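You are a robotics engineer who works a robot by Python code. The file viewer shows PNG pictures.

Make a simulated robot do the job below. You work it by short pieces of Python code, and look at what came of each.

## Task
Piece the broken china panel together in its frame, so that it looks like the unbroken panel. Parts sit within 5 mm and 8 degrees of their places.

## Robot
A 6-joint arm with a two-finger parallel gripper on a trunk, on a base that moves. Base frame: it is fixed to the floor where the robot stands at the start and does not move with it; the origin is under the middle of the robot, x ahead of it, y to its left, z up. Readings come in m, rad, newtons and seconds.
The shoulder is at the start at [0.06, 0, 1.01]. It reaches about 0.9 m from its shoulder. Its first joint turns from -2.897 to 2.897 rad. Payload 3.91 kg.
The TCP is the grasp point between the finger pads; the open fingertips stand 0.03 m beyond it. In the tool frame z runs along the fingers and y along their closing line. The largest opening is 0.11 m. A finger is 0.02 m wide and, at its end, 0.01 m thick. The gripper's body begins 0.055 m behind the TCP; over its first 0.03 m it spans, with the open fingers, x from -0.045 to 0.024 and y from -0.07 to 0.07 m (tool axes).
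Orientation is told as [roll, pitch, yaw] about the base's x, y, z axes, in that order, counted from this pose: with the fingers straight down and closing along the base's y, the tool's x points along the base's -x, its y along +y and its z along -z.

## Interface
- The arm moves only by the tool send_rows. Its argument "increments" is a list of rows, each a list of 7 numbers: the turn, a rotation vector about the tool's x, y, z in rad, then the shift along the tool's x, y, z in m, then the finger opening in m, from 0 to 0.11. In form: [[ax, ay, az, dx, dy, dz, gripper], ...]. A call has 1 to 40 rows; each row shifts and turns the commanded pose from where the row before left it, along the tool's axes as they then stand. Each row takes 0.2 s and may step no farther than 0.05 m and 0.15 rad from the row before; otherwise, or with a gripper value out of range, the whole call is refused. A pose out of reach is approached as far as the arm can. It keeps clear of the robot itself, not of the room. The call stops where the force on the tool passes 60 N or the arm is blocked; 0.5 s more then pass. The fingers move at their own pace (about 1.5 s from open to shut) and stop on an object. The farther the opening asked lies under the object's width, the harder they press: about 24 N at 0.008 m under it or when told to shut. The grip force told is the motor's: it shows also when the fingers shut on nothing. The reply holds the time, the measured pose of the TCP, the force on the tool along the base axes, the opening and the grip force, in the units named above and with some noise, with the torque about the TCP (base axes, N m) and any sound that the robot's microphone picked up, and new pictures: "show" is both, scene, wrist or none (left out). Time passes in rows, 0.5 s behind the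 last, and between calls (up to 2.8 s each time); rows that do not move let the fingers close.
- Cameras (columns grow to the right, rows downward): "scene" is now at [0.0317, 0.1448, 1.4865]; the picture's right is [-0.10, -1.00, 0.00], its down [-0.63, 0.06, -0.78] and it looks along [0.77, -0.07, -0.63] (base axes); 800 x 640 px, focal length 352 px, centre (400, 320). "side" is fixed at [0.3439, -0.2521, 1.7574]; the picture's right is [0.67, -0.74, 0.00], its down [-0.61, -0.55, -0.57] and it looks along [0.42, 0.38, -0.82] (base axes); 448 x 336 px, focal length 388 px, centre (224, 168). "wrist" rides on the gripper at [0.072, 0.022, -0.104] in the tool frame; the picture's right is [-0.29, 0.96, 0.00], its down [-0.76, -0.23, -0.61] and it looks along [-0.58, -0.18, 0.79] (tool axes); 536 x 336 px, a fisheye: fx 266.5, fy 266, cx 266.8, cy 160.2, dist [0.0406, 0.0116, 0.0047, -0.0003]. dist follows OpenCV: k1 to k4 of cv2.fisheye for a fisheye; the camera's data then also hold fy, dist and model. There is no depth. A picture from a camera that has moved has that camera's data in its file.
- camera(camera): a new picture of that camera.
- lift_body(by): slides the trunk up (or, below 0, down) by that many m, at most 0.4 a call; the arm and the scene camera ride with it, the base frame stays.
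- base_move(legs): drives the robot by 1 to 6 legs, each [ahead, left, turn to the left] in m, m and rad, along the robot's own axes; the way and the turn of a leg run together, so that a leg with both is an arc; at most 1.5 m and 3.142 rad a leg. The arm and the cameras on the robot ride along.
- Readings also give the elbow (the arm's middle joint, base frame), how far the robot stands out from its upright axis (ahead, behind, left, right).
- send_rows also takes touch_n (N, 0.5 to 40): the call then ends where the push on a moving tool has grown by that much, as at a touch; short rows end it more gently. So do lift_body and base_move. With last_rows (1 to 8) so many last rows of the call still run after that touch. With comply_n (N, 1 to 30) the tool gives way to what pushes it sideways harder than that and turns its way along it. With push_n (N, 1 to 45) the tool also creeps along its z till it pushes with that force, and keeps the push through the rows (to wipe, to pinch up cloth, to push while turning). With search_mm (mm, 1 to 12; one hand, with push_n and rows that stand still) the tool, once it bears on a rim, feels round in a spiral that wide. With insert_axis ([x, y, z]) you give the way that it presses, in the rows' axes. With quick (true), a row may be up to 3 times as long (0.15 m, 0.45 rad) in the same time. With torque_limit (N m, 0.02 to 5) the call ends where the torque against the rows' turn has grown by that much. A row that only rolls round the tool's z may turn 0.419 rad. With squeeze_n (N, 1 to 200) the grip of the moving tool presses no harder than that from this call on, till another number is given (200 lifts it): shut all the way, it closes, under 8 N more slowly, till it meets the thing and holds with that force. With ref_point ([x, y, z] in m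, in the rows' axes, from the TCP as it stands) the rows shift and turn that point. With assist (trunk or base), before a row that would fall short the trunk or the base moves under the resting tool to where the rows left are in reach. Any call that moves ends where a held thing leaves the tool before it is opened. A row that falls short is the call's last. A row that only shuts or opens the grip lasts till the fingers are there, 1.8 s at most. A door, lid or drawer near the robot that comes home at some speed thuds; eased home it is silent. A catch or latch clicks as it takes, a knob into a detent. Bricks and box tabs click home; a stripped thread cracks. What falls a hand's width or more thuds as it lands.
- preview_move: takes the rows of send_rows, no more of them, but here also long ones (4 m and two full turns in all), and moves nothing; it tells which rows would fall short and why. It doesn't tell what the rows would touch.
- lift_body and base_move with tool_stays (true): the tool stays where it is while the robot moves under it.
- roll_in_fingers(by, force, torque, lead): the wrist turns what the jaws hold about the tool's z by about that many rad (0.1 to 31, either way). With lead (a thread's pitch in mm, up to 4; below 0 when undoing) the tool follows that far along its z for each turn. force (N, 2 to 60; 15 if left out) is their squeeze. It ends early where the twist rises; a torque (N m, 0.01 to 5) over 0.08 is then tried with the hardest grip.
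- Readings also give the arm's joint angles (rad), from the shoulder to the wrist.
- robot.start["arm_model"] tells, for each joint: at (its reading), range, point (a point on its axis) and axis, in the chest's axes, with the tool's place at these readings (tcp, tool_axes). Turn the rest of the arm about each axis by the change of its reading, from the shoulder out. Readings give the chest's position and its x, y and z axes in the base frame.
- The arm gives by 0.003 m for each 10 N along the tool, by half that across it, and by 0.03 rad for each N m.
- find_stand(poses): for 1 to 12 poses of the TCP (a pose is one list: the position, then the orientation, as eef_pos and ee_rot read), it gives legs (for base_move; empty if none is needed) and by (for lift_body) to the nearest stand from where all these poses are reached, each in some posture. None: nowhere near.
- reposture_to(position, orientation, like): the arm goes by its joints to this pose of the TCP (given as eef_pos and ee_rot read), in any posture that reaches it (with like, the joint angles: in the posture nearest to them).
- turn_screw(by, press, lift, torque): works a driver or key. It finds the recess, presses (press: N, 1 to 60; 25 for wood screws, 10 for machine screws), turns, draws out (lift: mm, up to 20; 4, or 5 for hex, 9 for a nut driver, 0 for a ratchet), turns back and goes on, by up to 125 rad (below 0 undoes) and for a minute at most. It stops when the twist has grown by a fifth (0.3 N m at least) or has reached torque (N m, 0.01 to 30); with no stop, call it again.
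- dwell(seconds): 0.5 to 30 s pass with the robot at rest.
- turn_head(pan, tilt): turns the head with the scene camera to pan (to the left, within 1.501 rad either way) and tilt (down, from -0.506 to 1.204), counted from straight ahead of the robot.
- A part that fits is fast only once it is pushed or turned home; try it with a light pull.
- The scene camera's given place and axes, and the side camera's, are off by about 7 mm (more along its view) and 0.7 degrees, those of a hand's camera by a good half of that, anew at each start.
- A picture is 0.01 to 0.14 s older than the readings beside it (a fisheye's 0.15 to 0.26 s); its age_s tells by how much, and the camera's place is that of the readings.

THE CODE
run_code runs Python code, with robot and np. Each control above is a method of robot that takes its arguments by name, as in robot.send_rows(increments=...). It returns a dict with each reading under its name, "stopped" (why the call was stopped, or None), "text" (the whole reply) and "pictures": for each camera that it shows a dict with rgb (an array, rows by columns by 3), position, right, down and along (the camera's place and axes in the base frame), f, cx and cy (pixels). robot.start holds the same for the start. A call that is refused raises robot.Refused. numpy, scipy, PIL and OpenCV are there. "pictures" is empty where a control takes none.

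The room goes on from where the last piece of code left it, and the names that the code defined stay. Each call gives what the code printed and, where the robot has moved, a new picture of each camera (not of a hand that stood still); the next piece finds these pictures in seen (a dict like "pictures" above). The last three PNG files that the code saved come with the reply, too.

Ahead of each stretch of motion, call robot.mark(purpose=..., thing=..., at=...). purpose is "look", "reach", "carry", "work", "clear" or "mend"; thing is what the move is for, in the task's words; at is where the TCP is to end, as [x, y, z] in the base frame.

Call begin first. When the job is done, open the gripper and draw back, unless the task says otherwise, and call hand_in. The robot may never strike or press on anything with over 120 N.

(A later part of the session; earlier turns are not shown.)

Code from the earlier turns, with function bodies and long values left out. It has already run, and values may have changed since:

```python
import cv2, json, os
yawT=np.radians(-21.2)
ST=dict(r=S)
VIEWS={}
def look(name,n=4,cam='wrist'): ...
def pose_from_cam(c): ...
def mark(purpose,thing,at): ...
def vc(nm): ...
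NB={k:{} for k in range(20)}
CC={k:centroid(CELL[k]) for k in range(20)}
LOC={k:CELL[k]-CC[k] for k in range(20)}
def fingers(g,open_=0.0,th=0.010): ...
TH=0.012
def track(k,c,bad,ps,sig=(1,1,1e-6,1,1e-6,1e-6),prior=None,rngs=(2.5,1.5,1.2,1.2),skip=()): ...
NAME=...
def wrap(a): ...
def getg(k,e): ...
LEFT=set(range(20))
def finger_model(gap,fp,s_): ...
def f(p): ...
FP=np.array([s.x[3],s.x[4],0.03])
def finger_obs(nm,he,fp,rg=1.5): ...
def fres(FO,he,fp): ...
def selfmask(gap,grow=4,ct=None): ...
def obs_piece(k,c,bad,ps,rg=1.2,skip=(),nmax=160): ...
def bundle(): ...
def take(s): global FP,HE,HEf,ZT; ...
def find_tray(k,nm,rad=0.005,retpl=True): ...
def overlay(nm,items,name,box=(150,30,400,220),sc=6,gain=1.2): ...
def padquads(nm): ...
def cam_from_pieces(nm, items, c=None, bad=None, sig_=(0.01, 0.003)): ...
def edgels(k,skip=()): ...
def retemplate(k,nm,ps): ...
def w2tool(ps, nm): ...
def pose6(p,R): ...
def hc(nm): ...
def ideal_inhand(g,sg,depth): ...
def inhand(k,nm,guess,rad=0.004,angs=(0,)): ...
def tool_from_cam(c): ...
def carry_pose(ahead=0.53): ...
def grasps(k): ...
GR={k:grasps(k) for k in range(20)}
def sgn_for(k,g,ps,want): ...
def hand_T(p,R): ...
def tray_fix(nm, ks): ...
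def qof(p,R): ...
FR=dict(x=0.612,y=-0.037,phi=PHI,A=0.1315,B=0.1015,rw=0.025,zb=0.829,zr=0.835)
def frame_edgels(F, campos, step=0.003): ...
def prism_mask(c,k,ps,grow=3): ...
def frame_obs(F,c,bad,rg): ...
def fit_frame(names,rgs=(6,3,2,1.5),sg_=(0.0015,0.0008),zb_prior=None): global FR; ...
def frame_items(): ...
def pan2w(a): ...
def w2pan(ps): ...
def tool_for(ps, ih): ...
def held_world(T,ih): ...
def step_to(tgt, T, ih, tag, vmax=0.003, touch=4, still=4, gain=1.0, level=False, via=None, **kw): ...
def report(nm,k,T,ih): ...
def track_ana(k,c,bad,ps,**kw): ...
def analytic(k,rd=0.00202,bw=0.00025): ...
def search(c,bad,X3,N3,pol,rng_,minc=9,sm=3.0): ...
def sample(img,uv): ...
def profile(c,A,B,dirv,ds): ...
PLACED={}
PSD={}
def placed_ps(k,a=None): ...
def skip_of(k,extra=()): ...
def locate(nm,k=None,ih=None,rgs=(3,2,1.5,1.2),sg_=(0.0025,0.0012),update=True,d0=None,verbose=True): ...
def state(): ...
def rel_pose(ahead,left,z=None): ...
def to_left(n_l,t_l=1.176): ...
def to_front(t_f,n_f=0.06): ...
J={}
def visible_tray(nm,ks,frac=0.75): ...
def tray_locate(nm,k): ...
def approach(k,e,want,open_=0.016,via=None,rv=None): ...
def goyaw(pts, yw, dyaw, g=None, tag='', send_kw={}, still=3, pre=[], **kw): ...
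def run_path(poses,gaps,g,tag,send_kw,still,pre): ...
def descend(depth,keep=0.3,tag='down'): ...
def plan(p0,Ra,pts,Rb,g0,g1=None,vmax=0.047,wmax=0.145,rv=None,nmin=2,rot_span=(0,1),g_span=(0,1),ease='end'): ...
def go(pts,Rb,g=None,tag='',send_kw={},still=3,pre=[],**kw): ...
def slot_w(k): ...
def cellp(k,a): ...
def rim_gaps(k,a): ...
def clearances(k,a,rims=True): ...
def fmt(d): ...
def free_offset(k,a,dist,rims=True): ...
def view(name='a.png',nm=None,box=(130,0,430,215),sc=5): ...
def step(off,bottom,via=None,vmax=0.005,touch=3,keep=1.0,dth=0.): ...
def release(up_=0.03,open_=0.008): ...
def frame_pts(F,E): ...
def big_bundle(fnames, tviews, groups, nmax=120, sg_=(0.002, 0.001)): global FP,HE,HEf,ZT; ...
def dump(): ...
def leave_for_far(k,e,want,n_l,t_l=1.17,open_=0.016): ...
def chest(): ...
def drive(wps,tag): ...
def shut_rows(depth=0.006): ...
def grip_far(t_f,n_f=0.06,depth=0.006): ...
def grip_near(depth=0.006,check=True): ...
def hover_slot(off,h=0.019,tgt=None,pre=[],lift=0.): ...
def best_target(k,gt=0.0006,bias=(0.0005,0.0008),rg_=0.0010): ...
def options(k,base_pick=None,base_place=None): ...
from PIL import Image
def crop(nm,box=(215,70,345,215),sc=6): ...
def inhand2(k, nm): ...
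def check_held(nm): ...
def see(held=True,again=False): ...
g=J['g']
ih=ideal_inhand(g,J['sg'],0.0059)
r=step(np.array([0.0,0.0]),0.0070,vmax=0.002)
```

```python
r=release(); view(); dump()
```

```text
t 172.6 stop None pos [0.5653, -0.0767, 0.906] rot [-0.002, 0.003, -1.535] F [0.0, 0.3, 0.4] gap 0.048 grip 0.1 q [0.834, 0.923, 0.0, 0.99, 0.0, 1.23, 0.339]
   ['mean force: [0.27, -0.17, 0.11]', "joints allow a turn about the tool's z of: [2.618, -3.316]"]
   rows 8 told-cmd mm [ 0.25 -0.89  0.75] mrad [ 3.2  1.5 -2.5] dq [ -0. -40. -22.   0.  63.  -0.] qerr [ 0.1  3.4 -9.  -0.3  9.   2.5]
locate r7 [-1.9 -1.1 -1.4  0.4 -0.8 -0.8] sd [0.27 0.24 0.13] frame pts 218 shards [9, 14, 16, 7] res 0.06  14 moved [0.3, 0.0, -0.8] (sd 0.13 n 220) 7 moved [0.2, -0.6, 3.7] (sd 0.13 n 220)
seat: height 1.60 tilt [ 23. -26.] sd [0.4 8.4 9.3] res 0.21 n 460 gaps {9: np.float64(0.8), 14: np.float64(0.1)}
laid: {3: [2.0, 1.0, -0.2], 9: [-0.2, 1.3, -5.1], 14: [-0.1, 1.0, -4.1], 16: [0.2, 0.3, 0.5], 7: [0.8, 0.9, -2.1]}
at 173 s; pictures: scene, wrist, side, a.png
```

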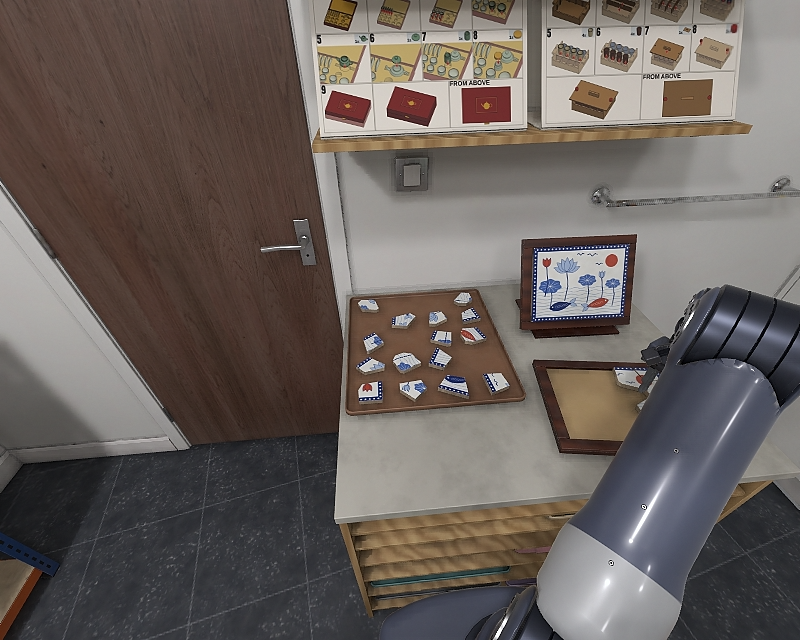

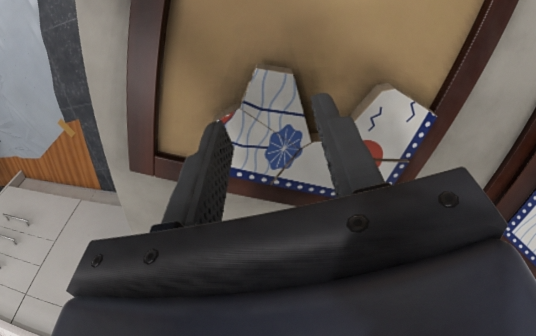

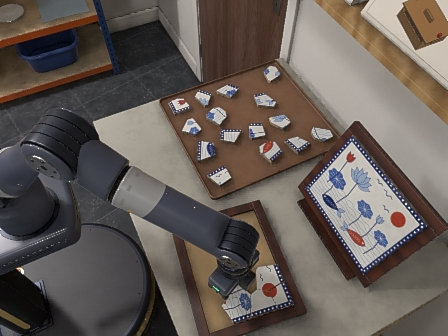

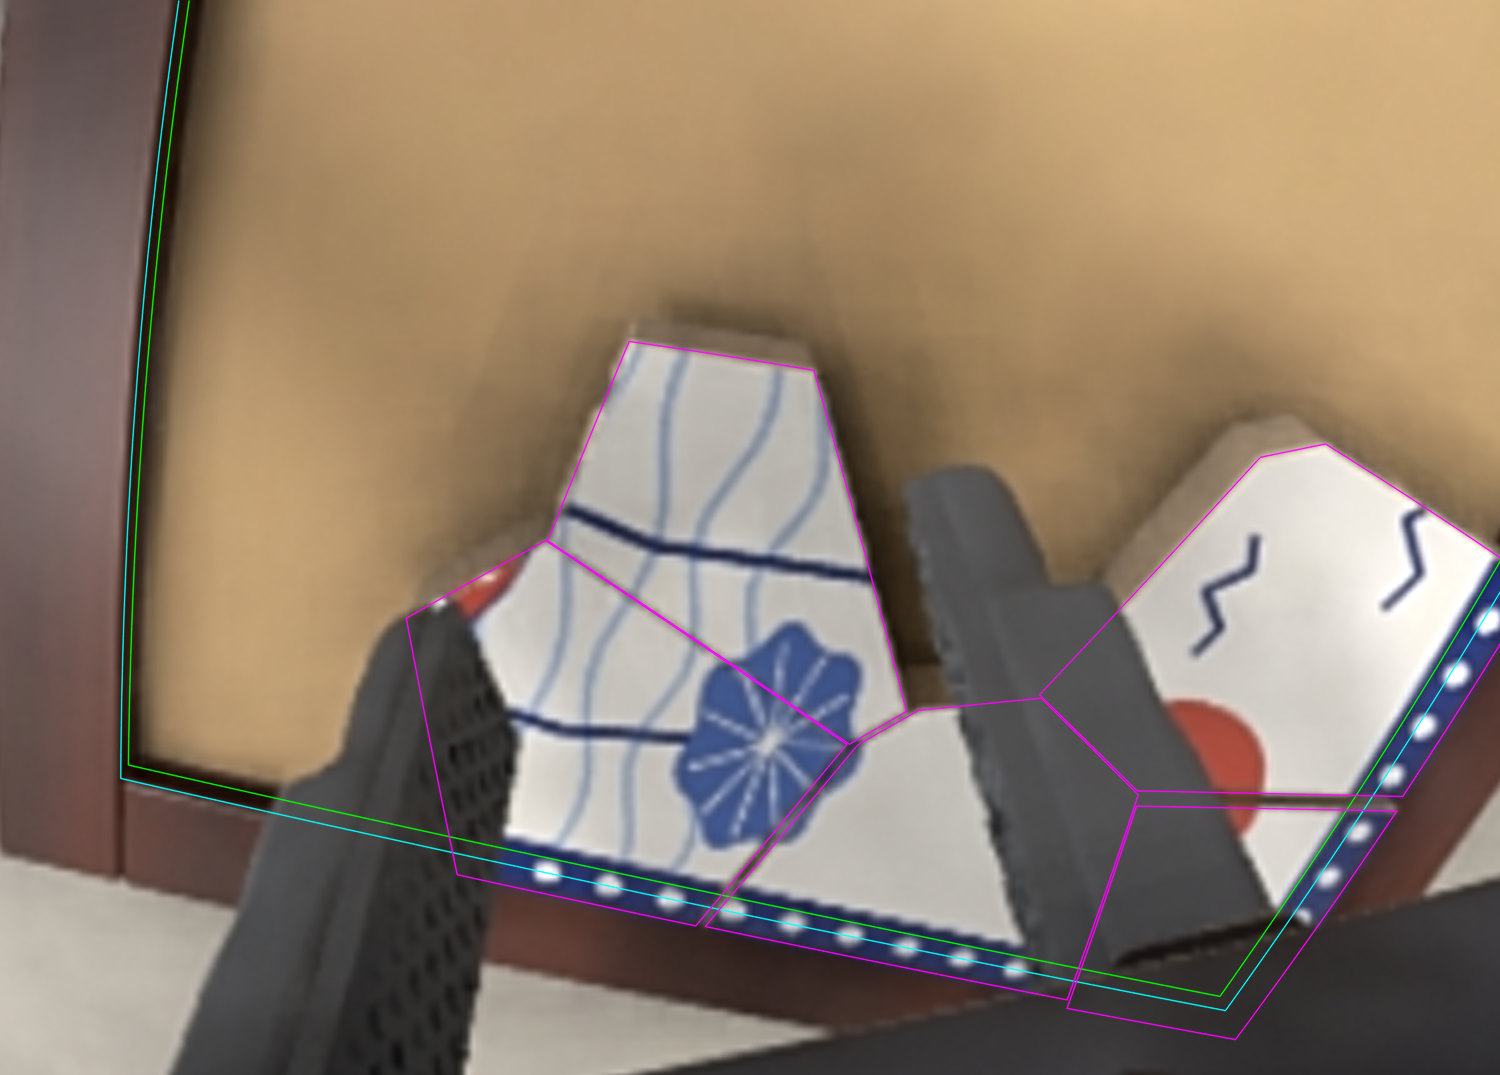

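```python
k=7; nm='r7'
for sk in (tuple(range(len(LOC[k]))),skip_of(k)):
    p2,inf=track(k,vc(nm),selfmask(VIEWS[nm]['gap'],2),placed_ps(k),sig=(1,1,.003,1,.05,.05),skip=sk,rngs=(2,1.2))
    print(sk,'height %.2f'%((p2[2]-FR['zb']-TH)*1000),'tilt',np.round(p2[4:]*1000),np.round(inf['sd']*1000,1),inf['rms'],inf['n'], np.round((w2pan(p2)[:3]-np.r_[CC[k],0])*1000,2))
    p2,inf=track(k,vc(nm),selfmask(VIEWS[nm]['gap'],2),placed_ps(k),skip=sk,rngs=(2,1.2))
    print('  flat',inf['rms'],inf['n'], np.round((w2pan(p2)[:3]-np.r_[CC[k],0])*1000,2))
Image.fromarray(crop('r7',(205,50,345,205),9)).save('a.png')
```

```text
(0, 1, 2, 3, 4) height 0.39 tilt [4. 2.] [ 0.2  0.8  1.7  6.8 20.6 20.2] 0.10466154996554865 348 [ 0.65  1.05 -7.03]
  flat 0.11113255438157807 348 [ 0.83  1.1  -5.49]
(3, 4) height 1.60 tilt [ 23. -26.] [0.  0.2 0.4 2.1 8.4 9.3] 0.2118084586240872 460 [ 0.17  0.62 -4.43]
  flat 0.13136877740748007 460 [ 0.85  1.01 -4.76]
at 173 s; pictures: a.png
```

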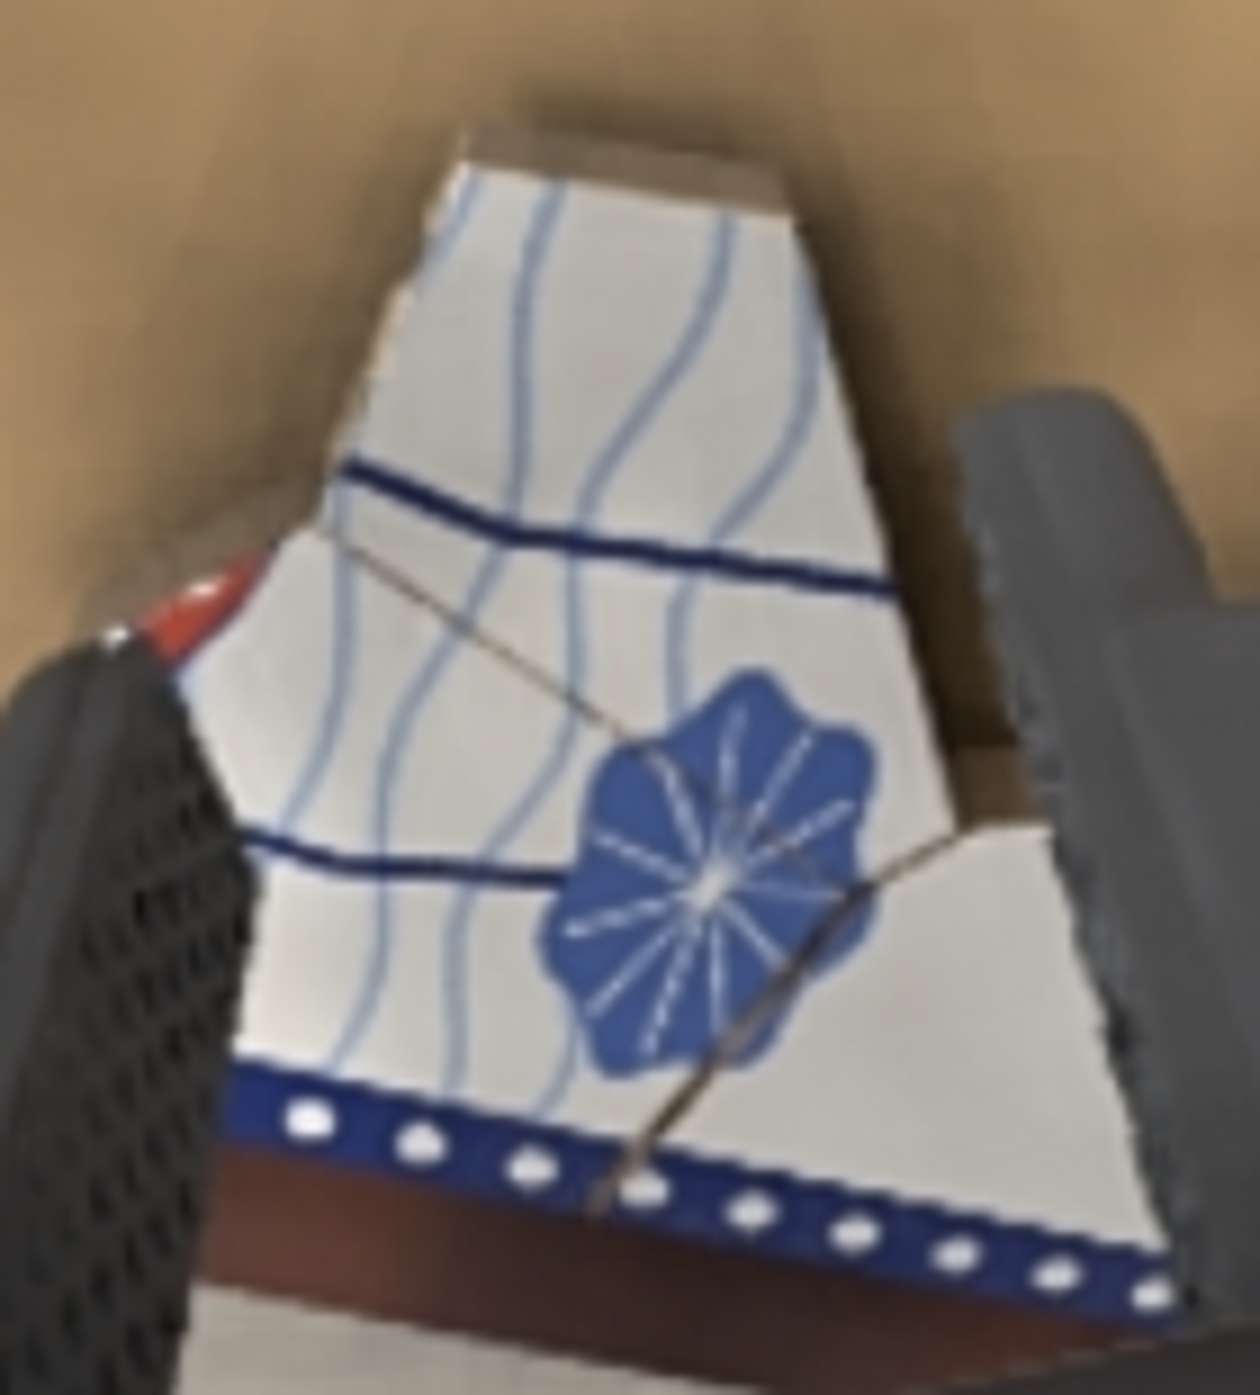

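```python
def drawgrips(k,es,name='a.png'):
    tiles=[]
    for e in es:
        g=getg(k,e); S=4000; im=np.full((560,560,3),235,np.uint8); tp=lambda X:np.round(np.c_[280+(X[:,0]-CC[k][0])*S,280-(X[:,1]-CC[k][1])*S]).astype(np.int32)
        for l in range(20):
            P_=cellp(l,PLACED[l] if l in PLACED else np.r_[CC[l],0])
            if l in PLACED: cv2.fillPoly(im,[tp(P_)],(180,200,255))
            if l==k: cv2.fillPoly(im,[tp(P_)],(255,255,255))
            cv2.polylines(im,[tp(P_)],True,(0,0,0),1,cv2.LINE_AA); cv2.putText(im,str(l),tuple(tp(CC[l][None])[0].tolist()),0,0.6,(0,0,0))
        for f in fingers(g,0): cv2.polylines(im,[tp(f+CC[k])],True,(255,0,0),2,cv2.LINE_AA)
        cv2.circle(im,(280,280),3,(0,150,0),-1); cv2.putText(im,'e%d mar %.1f'%(e,g['mar']*1000),(10,25),0,0.8,(200,0,0),2); tiles.append(im)
    Image.fromarray(np.hstack(tiles)).save(name)
drawgrips(15,[1,3,0]); drawgrips(5,[1,4,2],'b.png')
for e in (1,3,0): print(getg(15,e))
```

```text
{'k': 15, 'e': 1, 'ang': np.float64(-2.915913076708618), 'x0': np.float64(0.014743057818597107), 'yc': np.float64(-0.004391957341716463), 'w': np.float64(0.05766106467370857), 'fl': (np.float64(0.004743057818597107), np.float64(0.024743057818597106)), 'xm': np.float64(0.014743057818597107), 'sl': [np.float64(22.19289798492193), np.float64(77.06951272241048)], 'mar': np.float64(0.009999999999999998), 'sc': np.float64(4.102776872561154)}
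{'k': 15, 'e': 3, 'ang': np.float64(-0.16165956351492705), 'x0': np.float64(-0.016677472026737618), 'yc': np.float64(-0.004002498708546772), 'w': np.float64(0.058389887695982995), 'fl': (np.float64(-0.02619985271296968), np.float64(-0.006677472026737618)), 'xm': np.float64(-0.016677472026737618), 'sl': [np.float64(80.73758929266762), np.float64(22.19289798492193)], 'mar': np.float64(0.009522380686232061), 'sc': np.float64(2.851391875537014)}
{'k': 15, 'e': 0, 'ang': np.float64(1.5707963267948966), 'x0': np.float64(-0.01900051526805353), 'yc': np.float64(-0.002325969080544825), 'w': np.float64(0.0482586631769918), 'fl': (np.float64(-0.02900051526805353), np.float64(-0.00900051526805353)), 'xm': np.float64(-0.01900051526805353), 'sl': [np.float64(77.06951272241047), np.float64(5.245942785197979)], 'mar': np.float64(0.009999999999999998), 'sc': np.float64(2.399793892778586)}
at 173 s; pictures: a.png, b.png
```

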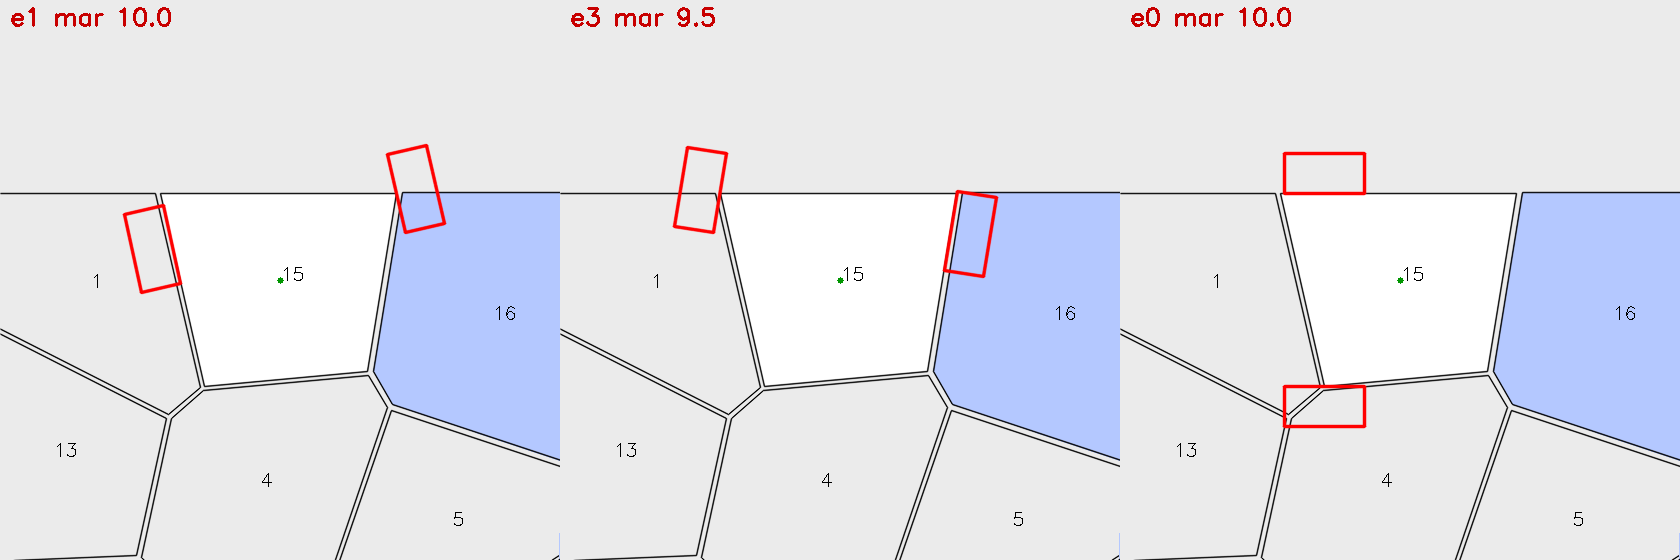

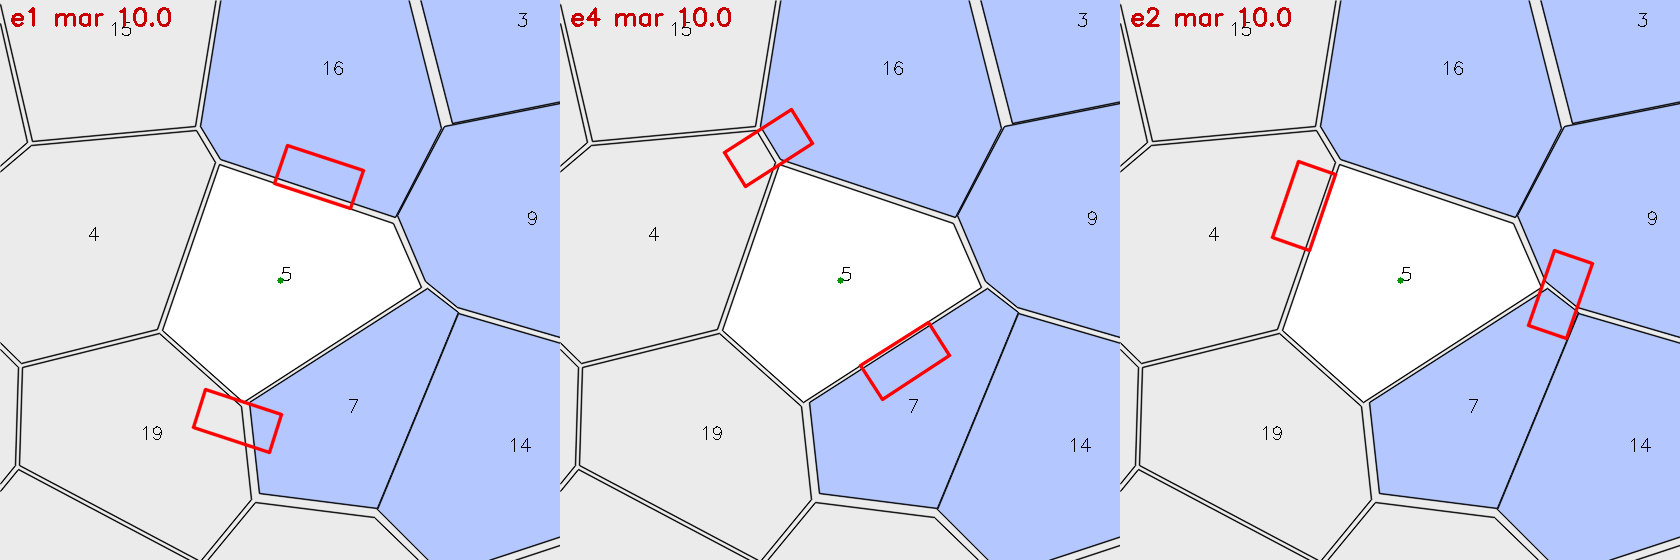

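```python
g=dict(getg(15,0)); g['e']=10; g['x0']=-0.0152; GR[15].append(g)
def release(up_=0.03,open_=0.008):
    k=J['k']; p0,Ra=ST['cmd']; mark('clear',NAME[k],p0+[0,0,up_]); ST['g']=round(J['g']['w']+open_,4)
    r=go(p0+[0,0,up_],Ra,pre=[[0,0,0,0,0,0,ST['g']]],tag='open%d'%k,still=3,vmax=0.015,ease='both')
    nm='r%d'%k; look(nm,8); J['nm']=nm
    PLACED[k]=J['a'][:3].copy(); PSD[k]=0.0015; LEFT.discard(k)
    for l in NB[k].values():
        if l in PLACED: PSD[l]=max(PSD[l],0.0005)
    J['T']=locate(nm); seat(k,nm); state()
    return r
def seat(k,nm):
    for sk in (skip_of(k),tuple(range(len(LOC[k])))):
        p2,inf=track(k,vc(nm),selfmask(VIEWS[nm]['gap'],2),placed_ps(k),sig=(1,1,.003,1,.05,.05),skip=sk,rngs=(2,1.2))
        print('seat: height %.2f'%((p2[2]-FR['zb']-TH)*1000),'tilt',np.round(p2[4:]*1000),'sd',np.round(inf['sd'][[2,4,5]]*1000,1),'res %.2f n %d'%(inf['rms'],inf['n']))
    print('gaps',fmt(clearances(k,PLACED[k])))
def fmt(d): return {k_:round(float(v)*1000,1) for k_,v in d.items()}
r=approach(15,10,yawT+np.radians(7))
if not r['stopped']:
    r=descend(0.0066,keep=0.7)
```

```text
q [ 0.25  0.79  0.    1.34 -0.    1.01 -0.36] ik 0.0000 shelf 0.315 finger room (np.float64(34.2), 10) reach 0.512
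t 176.7 stop None pos [0.7683, 0.167, 0.8796] rot [-0.002, 0.002, -0.256] F [-0.9, 0.3, 0.3] gap 0.064 grip 0.1 q [0.255, 0.791, 0.0, 1.333, -0.003, 1.018, -0.365]
   ['mean force: [0.14, 0.0, 0.41]', "joints allow a turn about the tool's z of: [3.316, -2.618]"]
   rows 20 told-cmd mm [0.8  0.86 0.54] mrad [-1.4  4.5 -0. ] dq [-579. -131.  337.   -0. -206. -699.] qerr [-3.8  0.7 -3.3 -4.4  5.4  6.1]
tray h15 [10, 15] cc 0.69 [-8.6 -2.2  0.4  0.1 -3.3 -0.4] res 0.07
shard vs map [ 0.07 -0.05 -0.15  0.57  0.18 -2.75] res 0.10
step [  1.34  -1.5  -18.11] 2.2
t 178.8 stop None pos [0.77, 0.1653, 0.8613] rot [-0.002, 0.002, -0.256] F [-0.2, -0.6, -0.6] gap 0.064 grip 0.1 q [0.257, 0.824, 0.0, 1.339, -0.003, 0.981, -0.365]
   ['mean force: [-0.19, 0.11, -0.12]', "joints allow a turn about the tool's z of: [3.316, -2.618]"]
   rows 9 told-cmd mm [0.03 1.6  0.57] mrad [-0.9  3.8 -2.3] dq [  1.  35.   1.  -0. -36.  -3.] qerr [-3.8 -1.8  1.4 -3.5  3.   8.1]
tray g15 [10, 15] cc 0.98 [-9.3 -3.5 -0.1  0.2 -2.8 -0.1] res 0.07
in hand 15 cc 0.98 rms 0.10 n 327 depth 6.27 vs guess [ 0.15 -0.42 -0.33  2.96] tilt [9.2 1.3] sd [0.11 0.03 0.16 1.35 3.36 3.36]
at 179 s; pictures: scene, wrist, side
```

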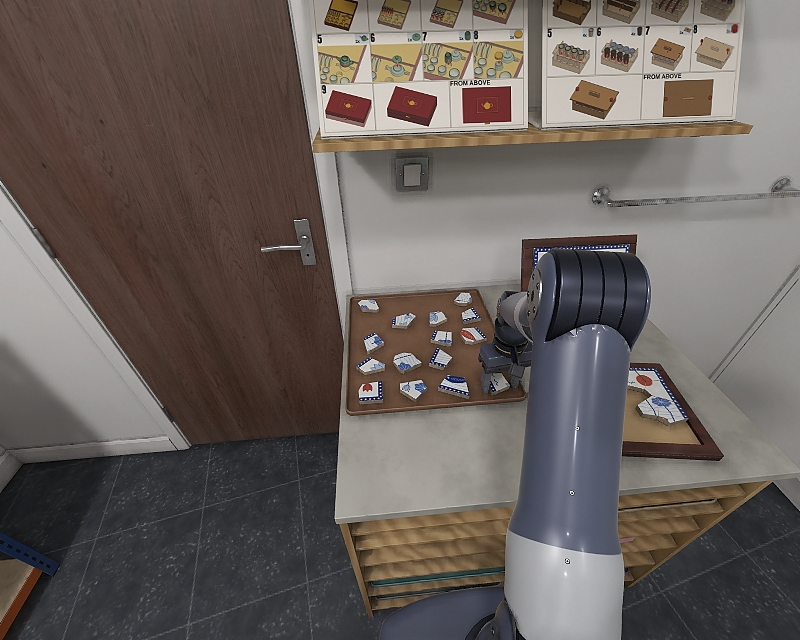

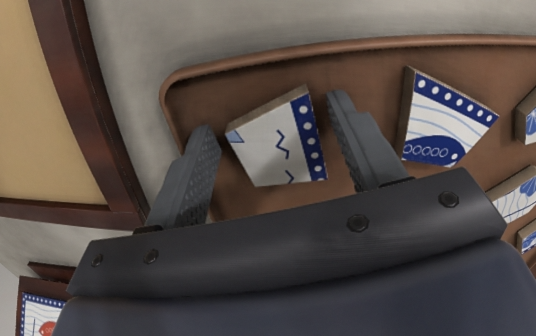

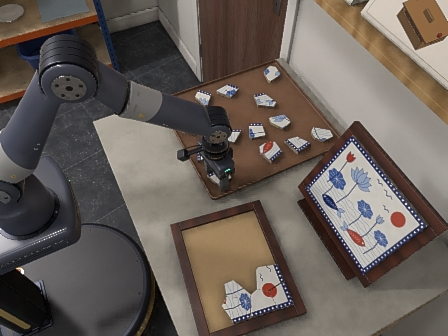

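```python
ok=grip_near(0.0064)
if ok:
    tg=best_target(15); off=np.array([-0.0035,-0.003])
    r=hover_slot(off,h=0.017,tgt=tg,lift=1)
    view()
```

```text
t 181.2 stop None pos [0.7699, 0.1654, 0.8813] rot [-0.002, 0.004, -0.256] F [0.0, 0.4, -0.9] gap 0.0474 grip 24.1 q [0.255, 0.794, 0.0, 1.323, -0.003, 1.028, -0.365]
   ["joints allow a turn about the tool's z of: [3.316, -2.618]"]
   rows 6 told-cmd mm [ 0.18  1.79 -1.46] mrad [-0.4  5.4 -1.9] dq [ -0. -34. -11.   0.  44.  -0.] qerr [-4.5  2.3  1.  -4.   0.8  8.4]
in hand 15 cc 0.95 rms 0.10 n 288 depth 6.18 vs guess [ 0.13 -0.46 -0.09  1.06] tilt [14.6  2. ] sd [0.15 0.03 0.21 1.43 3.93 3.72]
target [0.8 0.8 0.1] {16: 0.6, 'T': 1.0} hover {16: 3.6, 'T': 4.0}
t 186.9 stop None pos [0.687, -0.0607, 0.8863] rot [-0.003, 0.001, -2.094] F [-0.7, 0.0, 0.1] gap 0.0474 grip 24.6 q [0.641, 1.066, 0.0, 0.778, -0.002, 1.299, 1.089]
   ['mean force: [-0.07, -0.04, -0.82]', "joints allow a turn about the tool's z of: [1.92, -4.014]"]
   rows 27 told-cmd mm [ 0.31 -0.48 -0.38] mrad [3.7 3.8 0.6] dq [ 384.  269. -534.    0.  265. 1457.] qerr [-0.4  5.6 -9.7 -1.3  9.3  0.2]
in hand change [-0.   -0.01 -0.02 -0.59  0.41  0.83] res 0.08/0.10 n 204 depth 6.15
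locate s15_0 [ 1.6  3.6  2.4 -0.2 -0.5 -1.6] sd [0.29 0.45 0.26] frame pts 216 shards [16] res 0.09  16 moved [-0.7, -0.1, -2.2] (sd 0.29 n 98)
held-target [-4.68 -1.81  0.18] bottom 17.5 tips 23.3 gaps {16: 4.2, 'T': 2.8} true-told [1.3 0.9 0.9] lean [ -3. -15.]
at 187 s; pictures: scene, wrist, side, a.png
```

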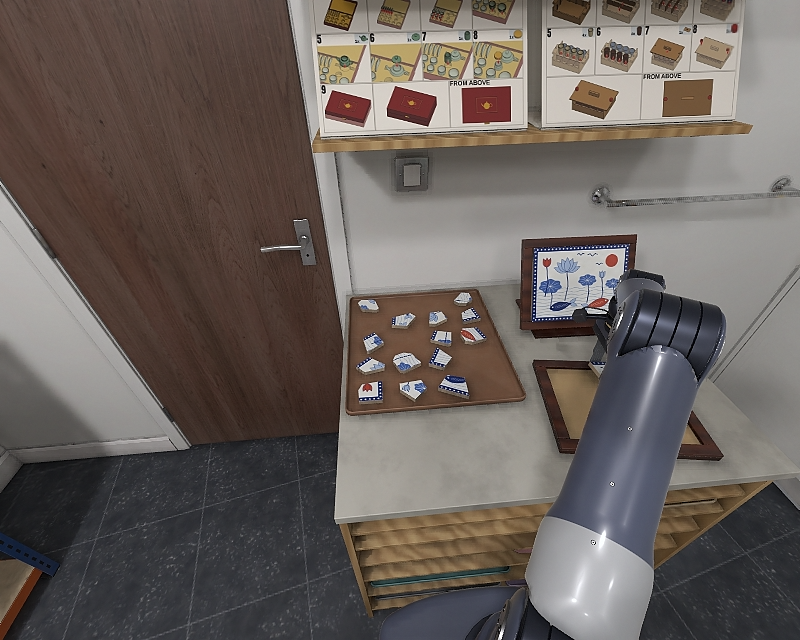

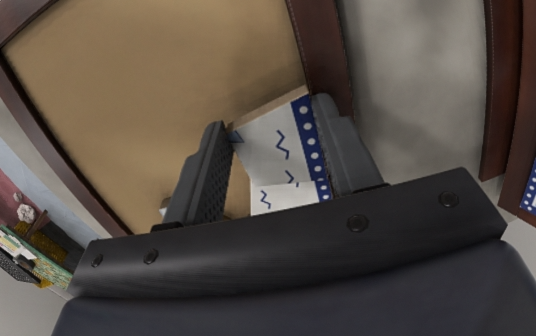

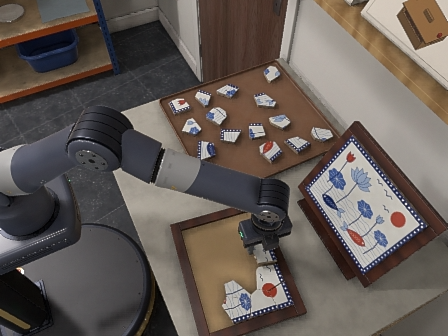

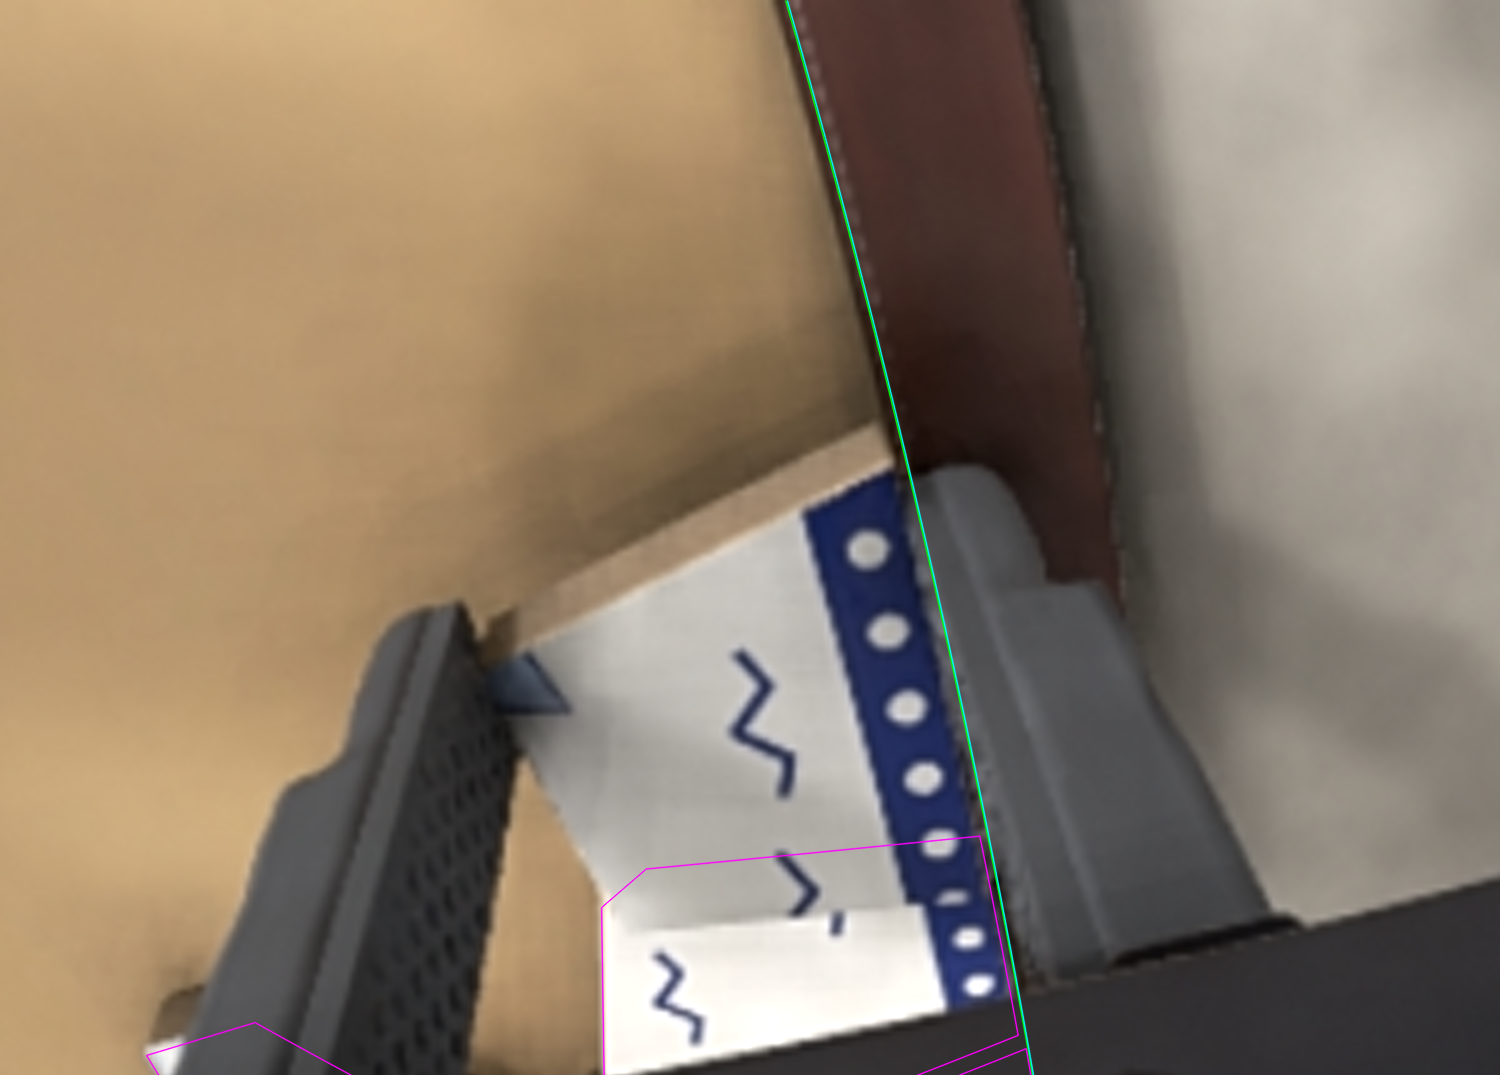

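```python
r=step(np.array([-0.0009,-0.0006]),0.0015,via=[0.3,0.3,0.9],keep=0.7,vmax=0.005); print(r['stopped']); view()
```

```text
step mm [ -0.75  -4.03 -16.07] mrad -0.2
t 189.0 stop None pos [0.6861, -0.0655, 0.8695] rot [-0.003, 0.003, -2.094] F [-0.7, 0.3, 0.5] gap 0.0474 grip 23.9 q [0.646, 1.094, 0.0, 0.775, 0.0, 1.274, 1.082]
   ['mean force: [0.34, 0.6, -0.84]', "joints allow a turn about the tool's z of: [1.92, -4.014]"]
   rows 10 told-cmd mm [-0.67 -1.27  0.3 ] mrad [1.5 2.1 0.6] dq [  5.  29.  -7.  -0. -23.  -4.] qerr [ 1.7  3.4 -7.7 -1.   6.7 -2. ]
in hand change [-0.   -0.01 -0.02 -0.7   0.35  0.97] res 0.08/0.10 n 204 depth 6.16
locate s15_1 [ 2.4  0.8  0.2 -0.4 -1.5 -1.4] sd [0.25 0.31 0.24] frame pts 166 shards [16] res 0.09 
held-target [-0.54 -1.25 -0.04] bottom 1.2 tips 7.0 gaps {16: 0.2, 'T': 2.3} true-told [ 1.4  1.8 -0. ] lean [ -2. -15.]
None
at 189 s; pictures: scene, wrist, side, a.png
```

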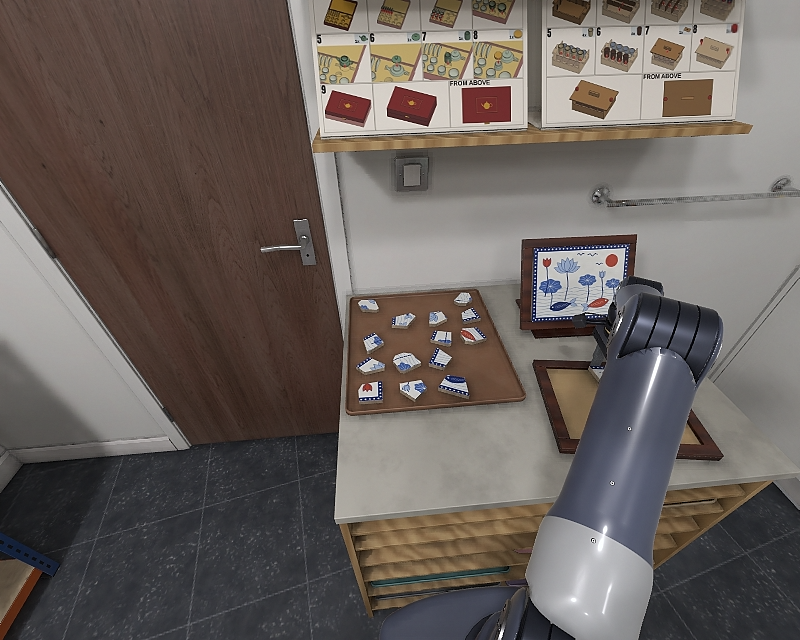

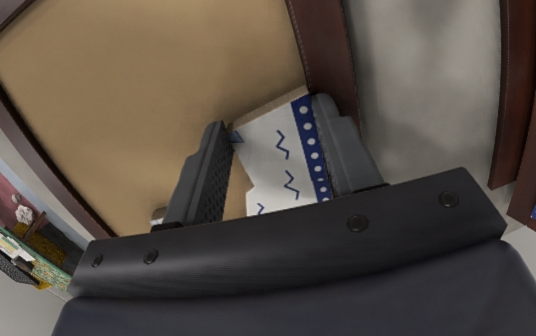

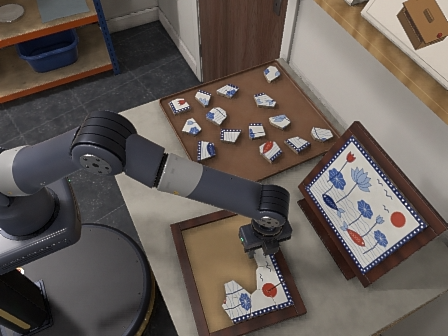

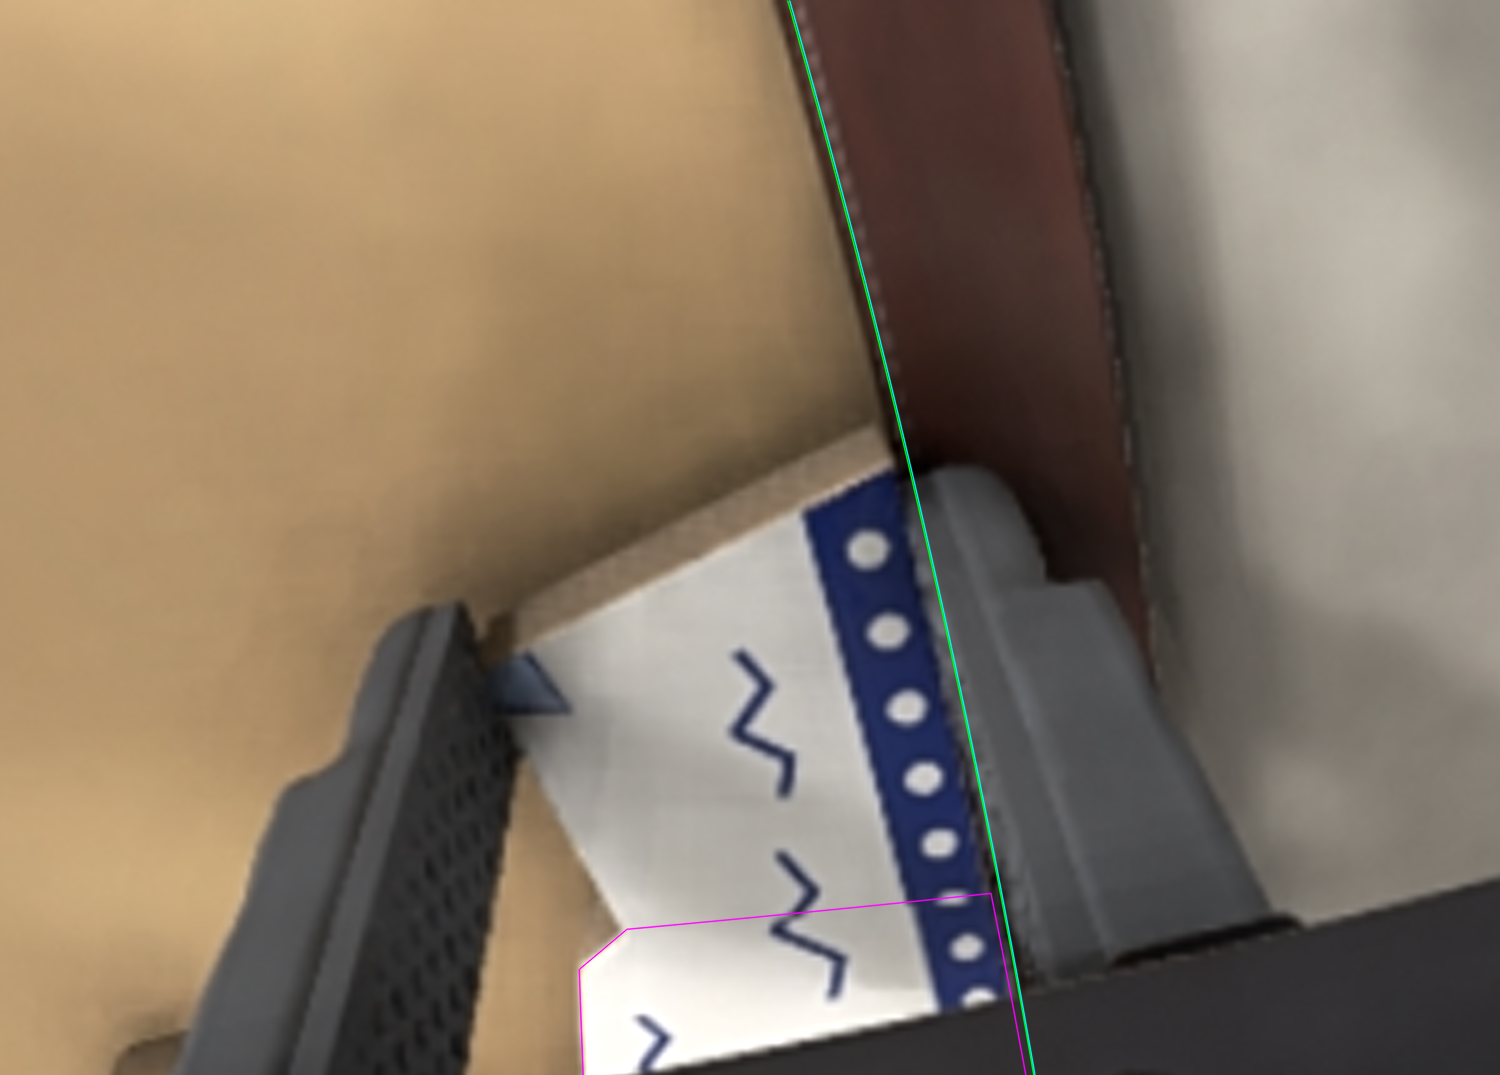

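```python
r=release(); view(); dump()
```

```text
t 191.0 stop None pos [0.6856, -0.0645, 0.8996] rot [-0.005, 0.003, -2.094] F [-0.2, -0.8, 0.1] gap 0.0564 grip 0.1 q [0.646, 1.059, 0.0, 0.752, -0.002, 1.335, 1.084]
   ['mean force: [-0.14, 0.13, 0.27]', "joints allow a turn about the tool's z of: [1.92, -4.014]"]
   rows 8 told-cmd mm [-0.32 -0.6  -0.94] mrad [ 4.9  4.4 -1.6] dq [ -0. -36. -24.   0.  60.  -0.] qerr [ 0.6  6.5 -9.6 -1.1  9.7  1.3]
locate r15 [ 1.2  4.6 -0.  -0.9 -1.4 -2.1] sd [0.24 0.47 0.21] frame pts 229 shards [16, 15] res 0.09  15 moved [-0.4, 0.0, -4.9] (sd 0.30 n 220)
seat: height -0.27 tilt [-3. -5.] sd [0.2 4.6 6.7] res 0.10 n 312
seat: height 0.23 tilt [  1. -16.] sd [0.5 6.5 9. ] res 0.09 n 226
gaps {16: 0.2, 'T': 2.1}
laid: {3: [2.0, 1.0, -0.2], 9: [-0.2, 1.3, -5.1], 14: [-0.1, 1.0, -4.1], 16: [-0.8, 0.2, -0.9], 7: [0.8, 0.9, -2.1], 15: [-0.1, -0.4, -4.9]}
at 191 s; pictures: scene, wrist, side, a.png
```

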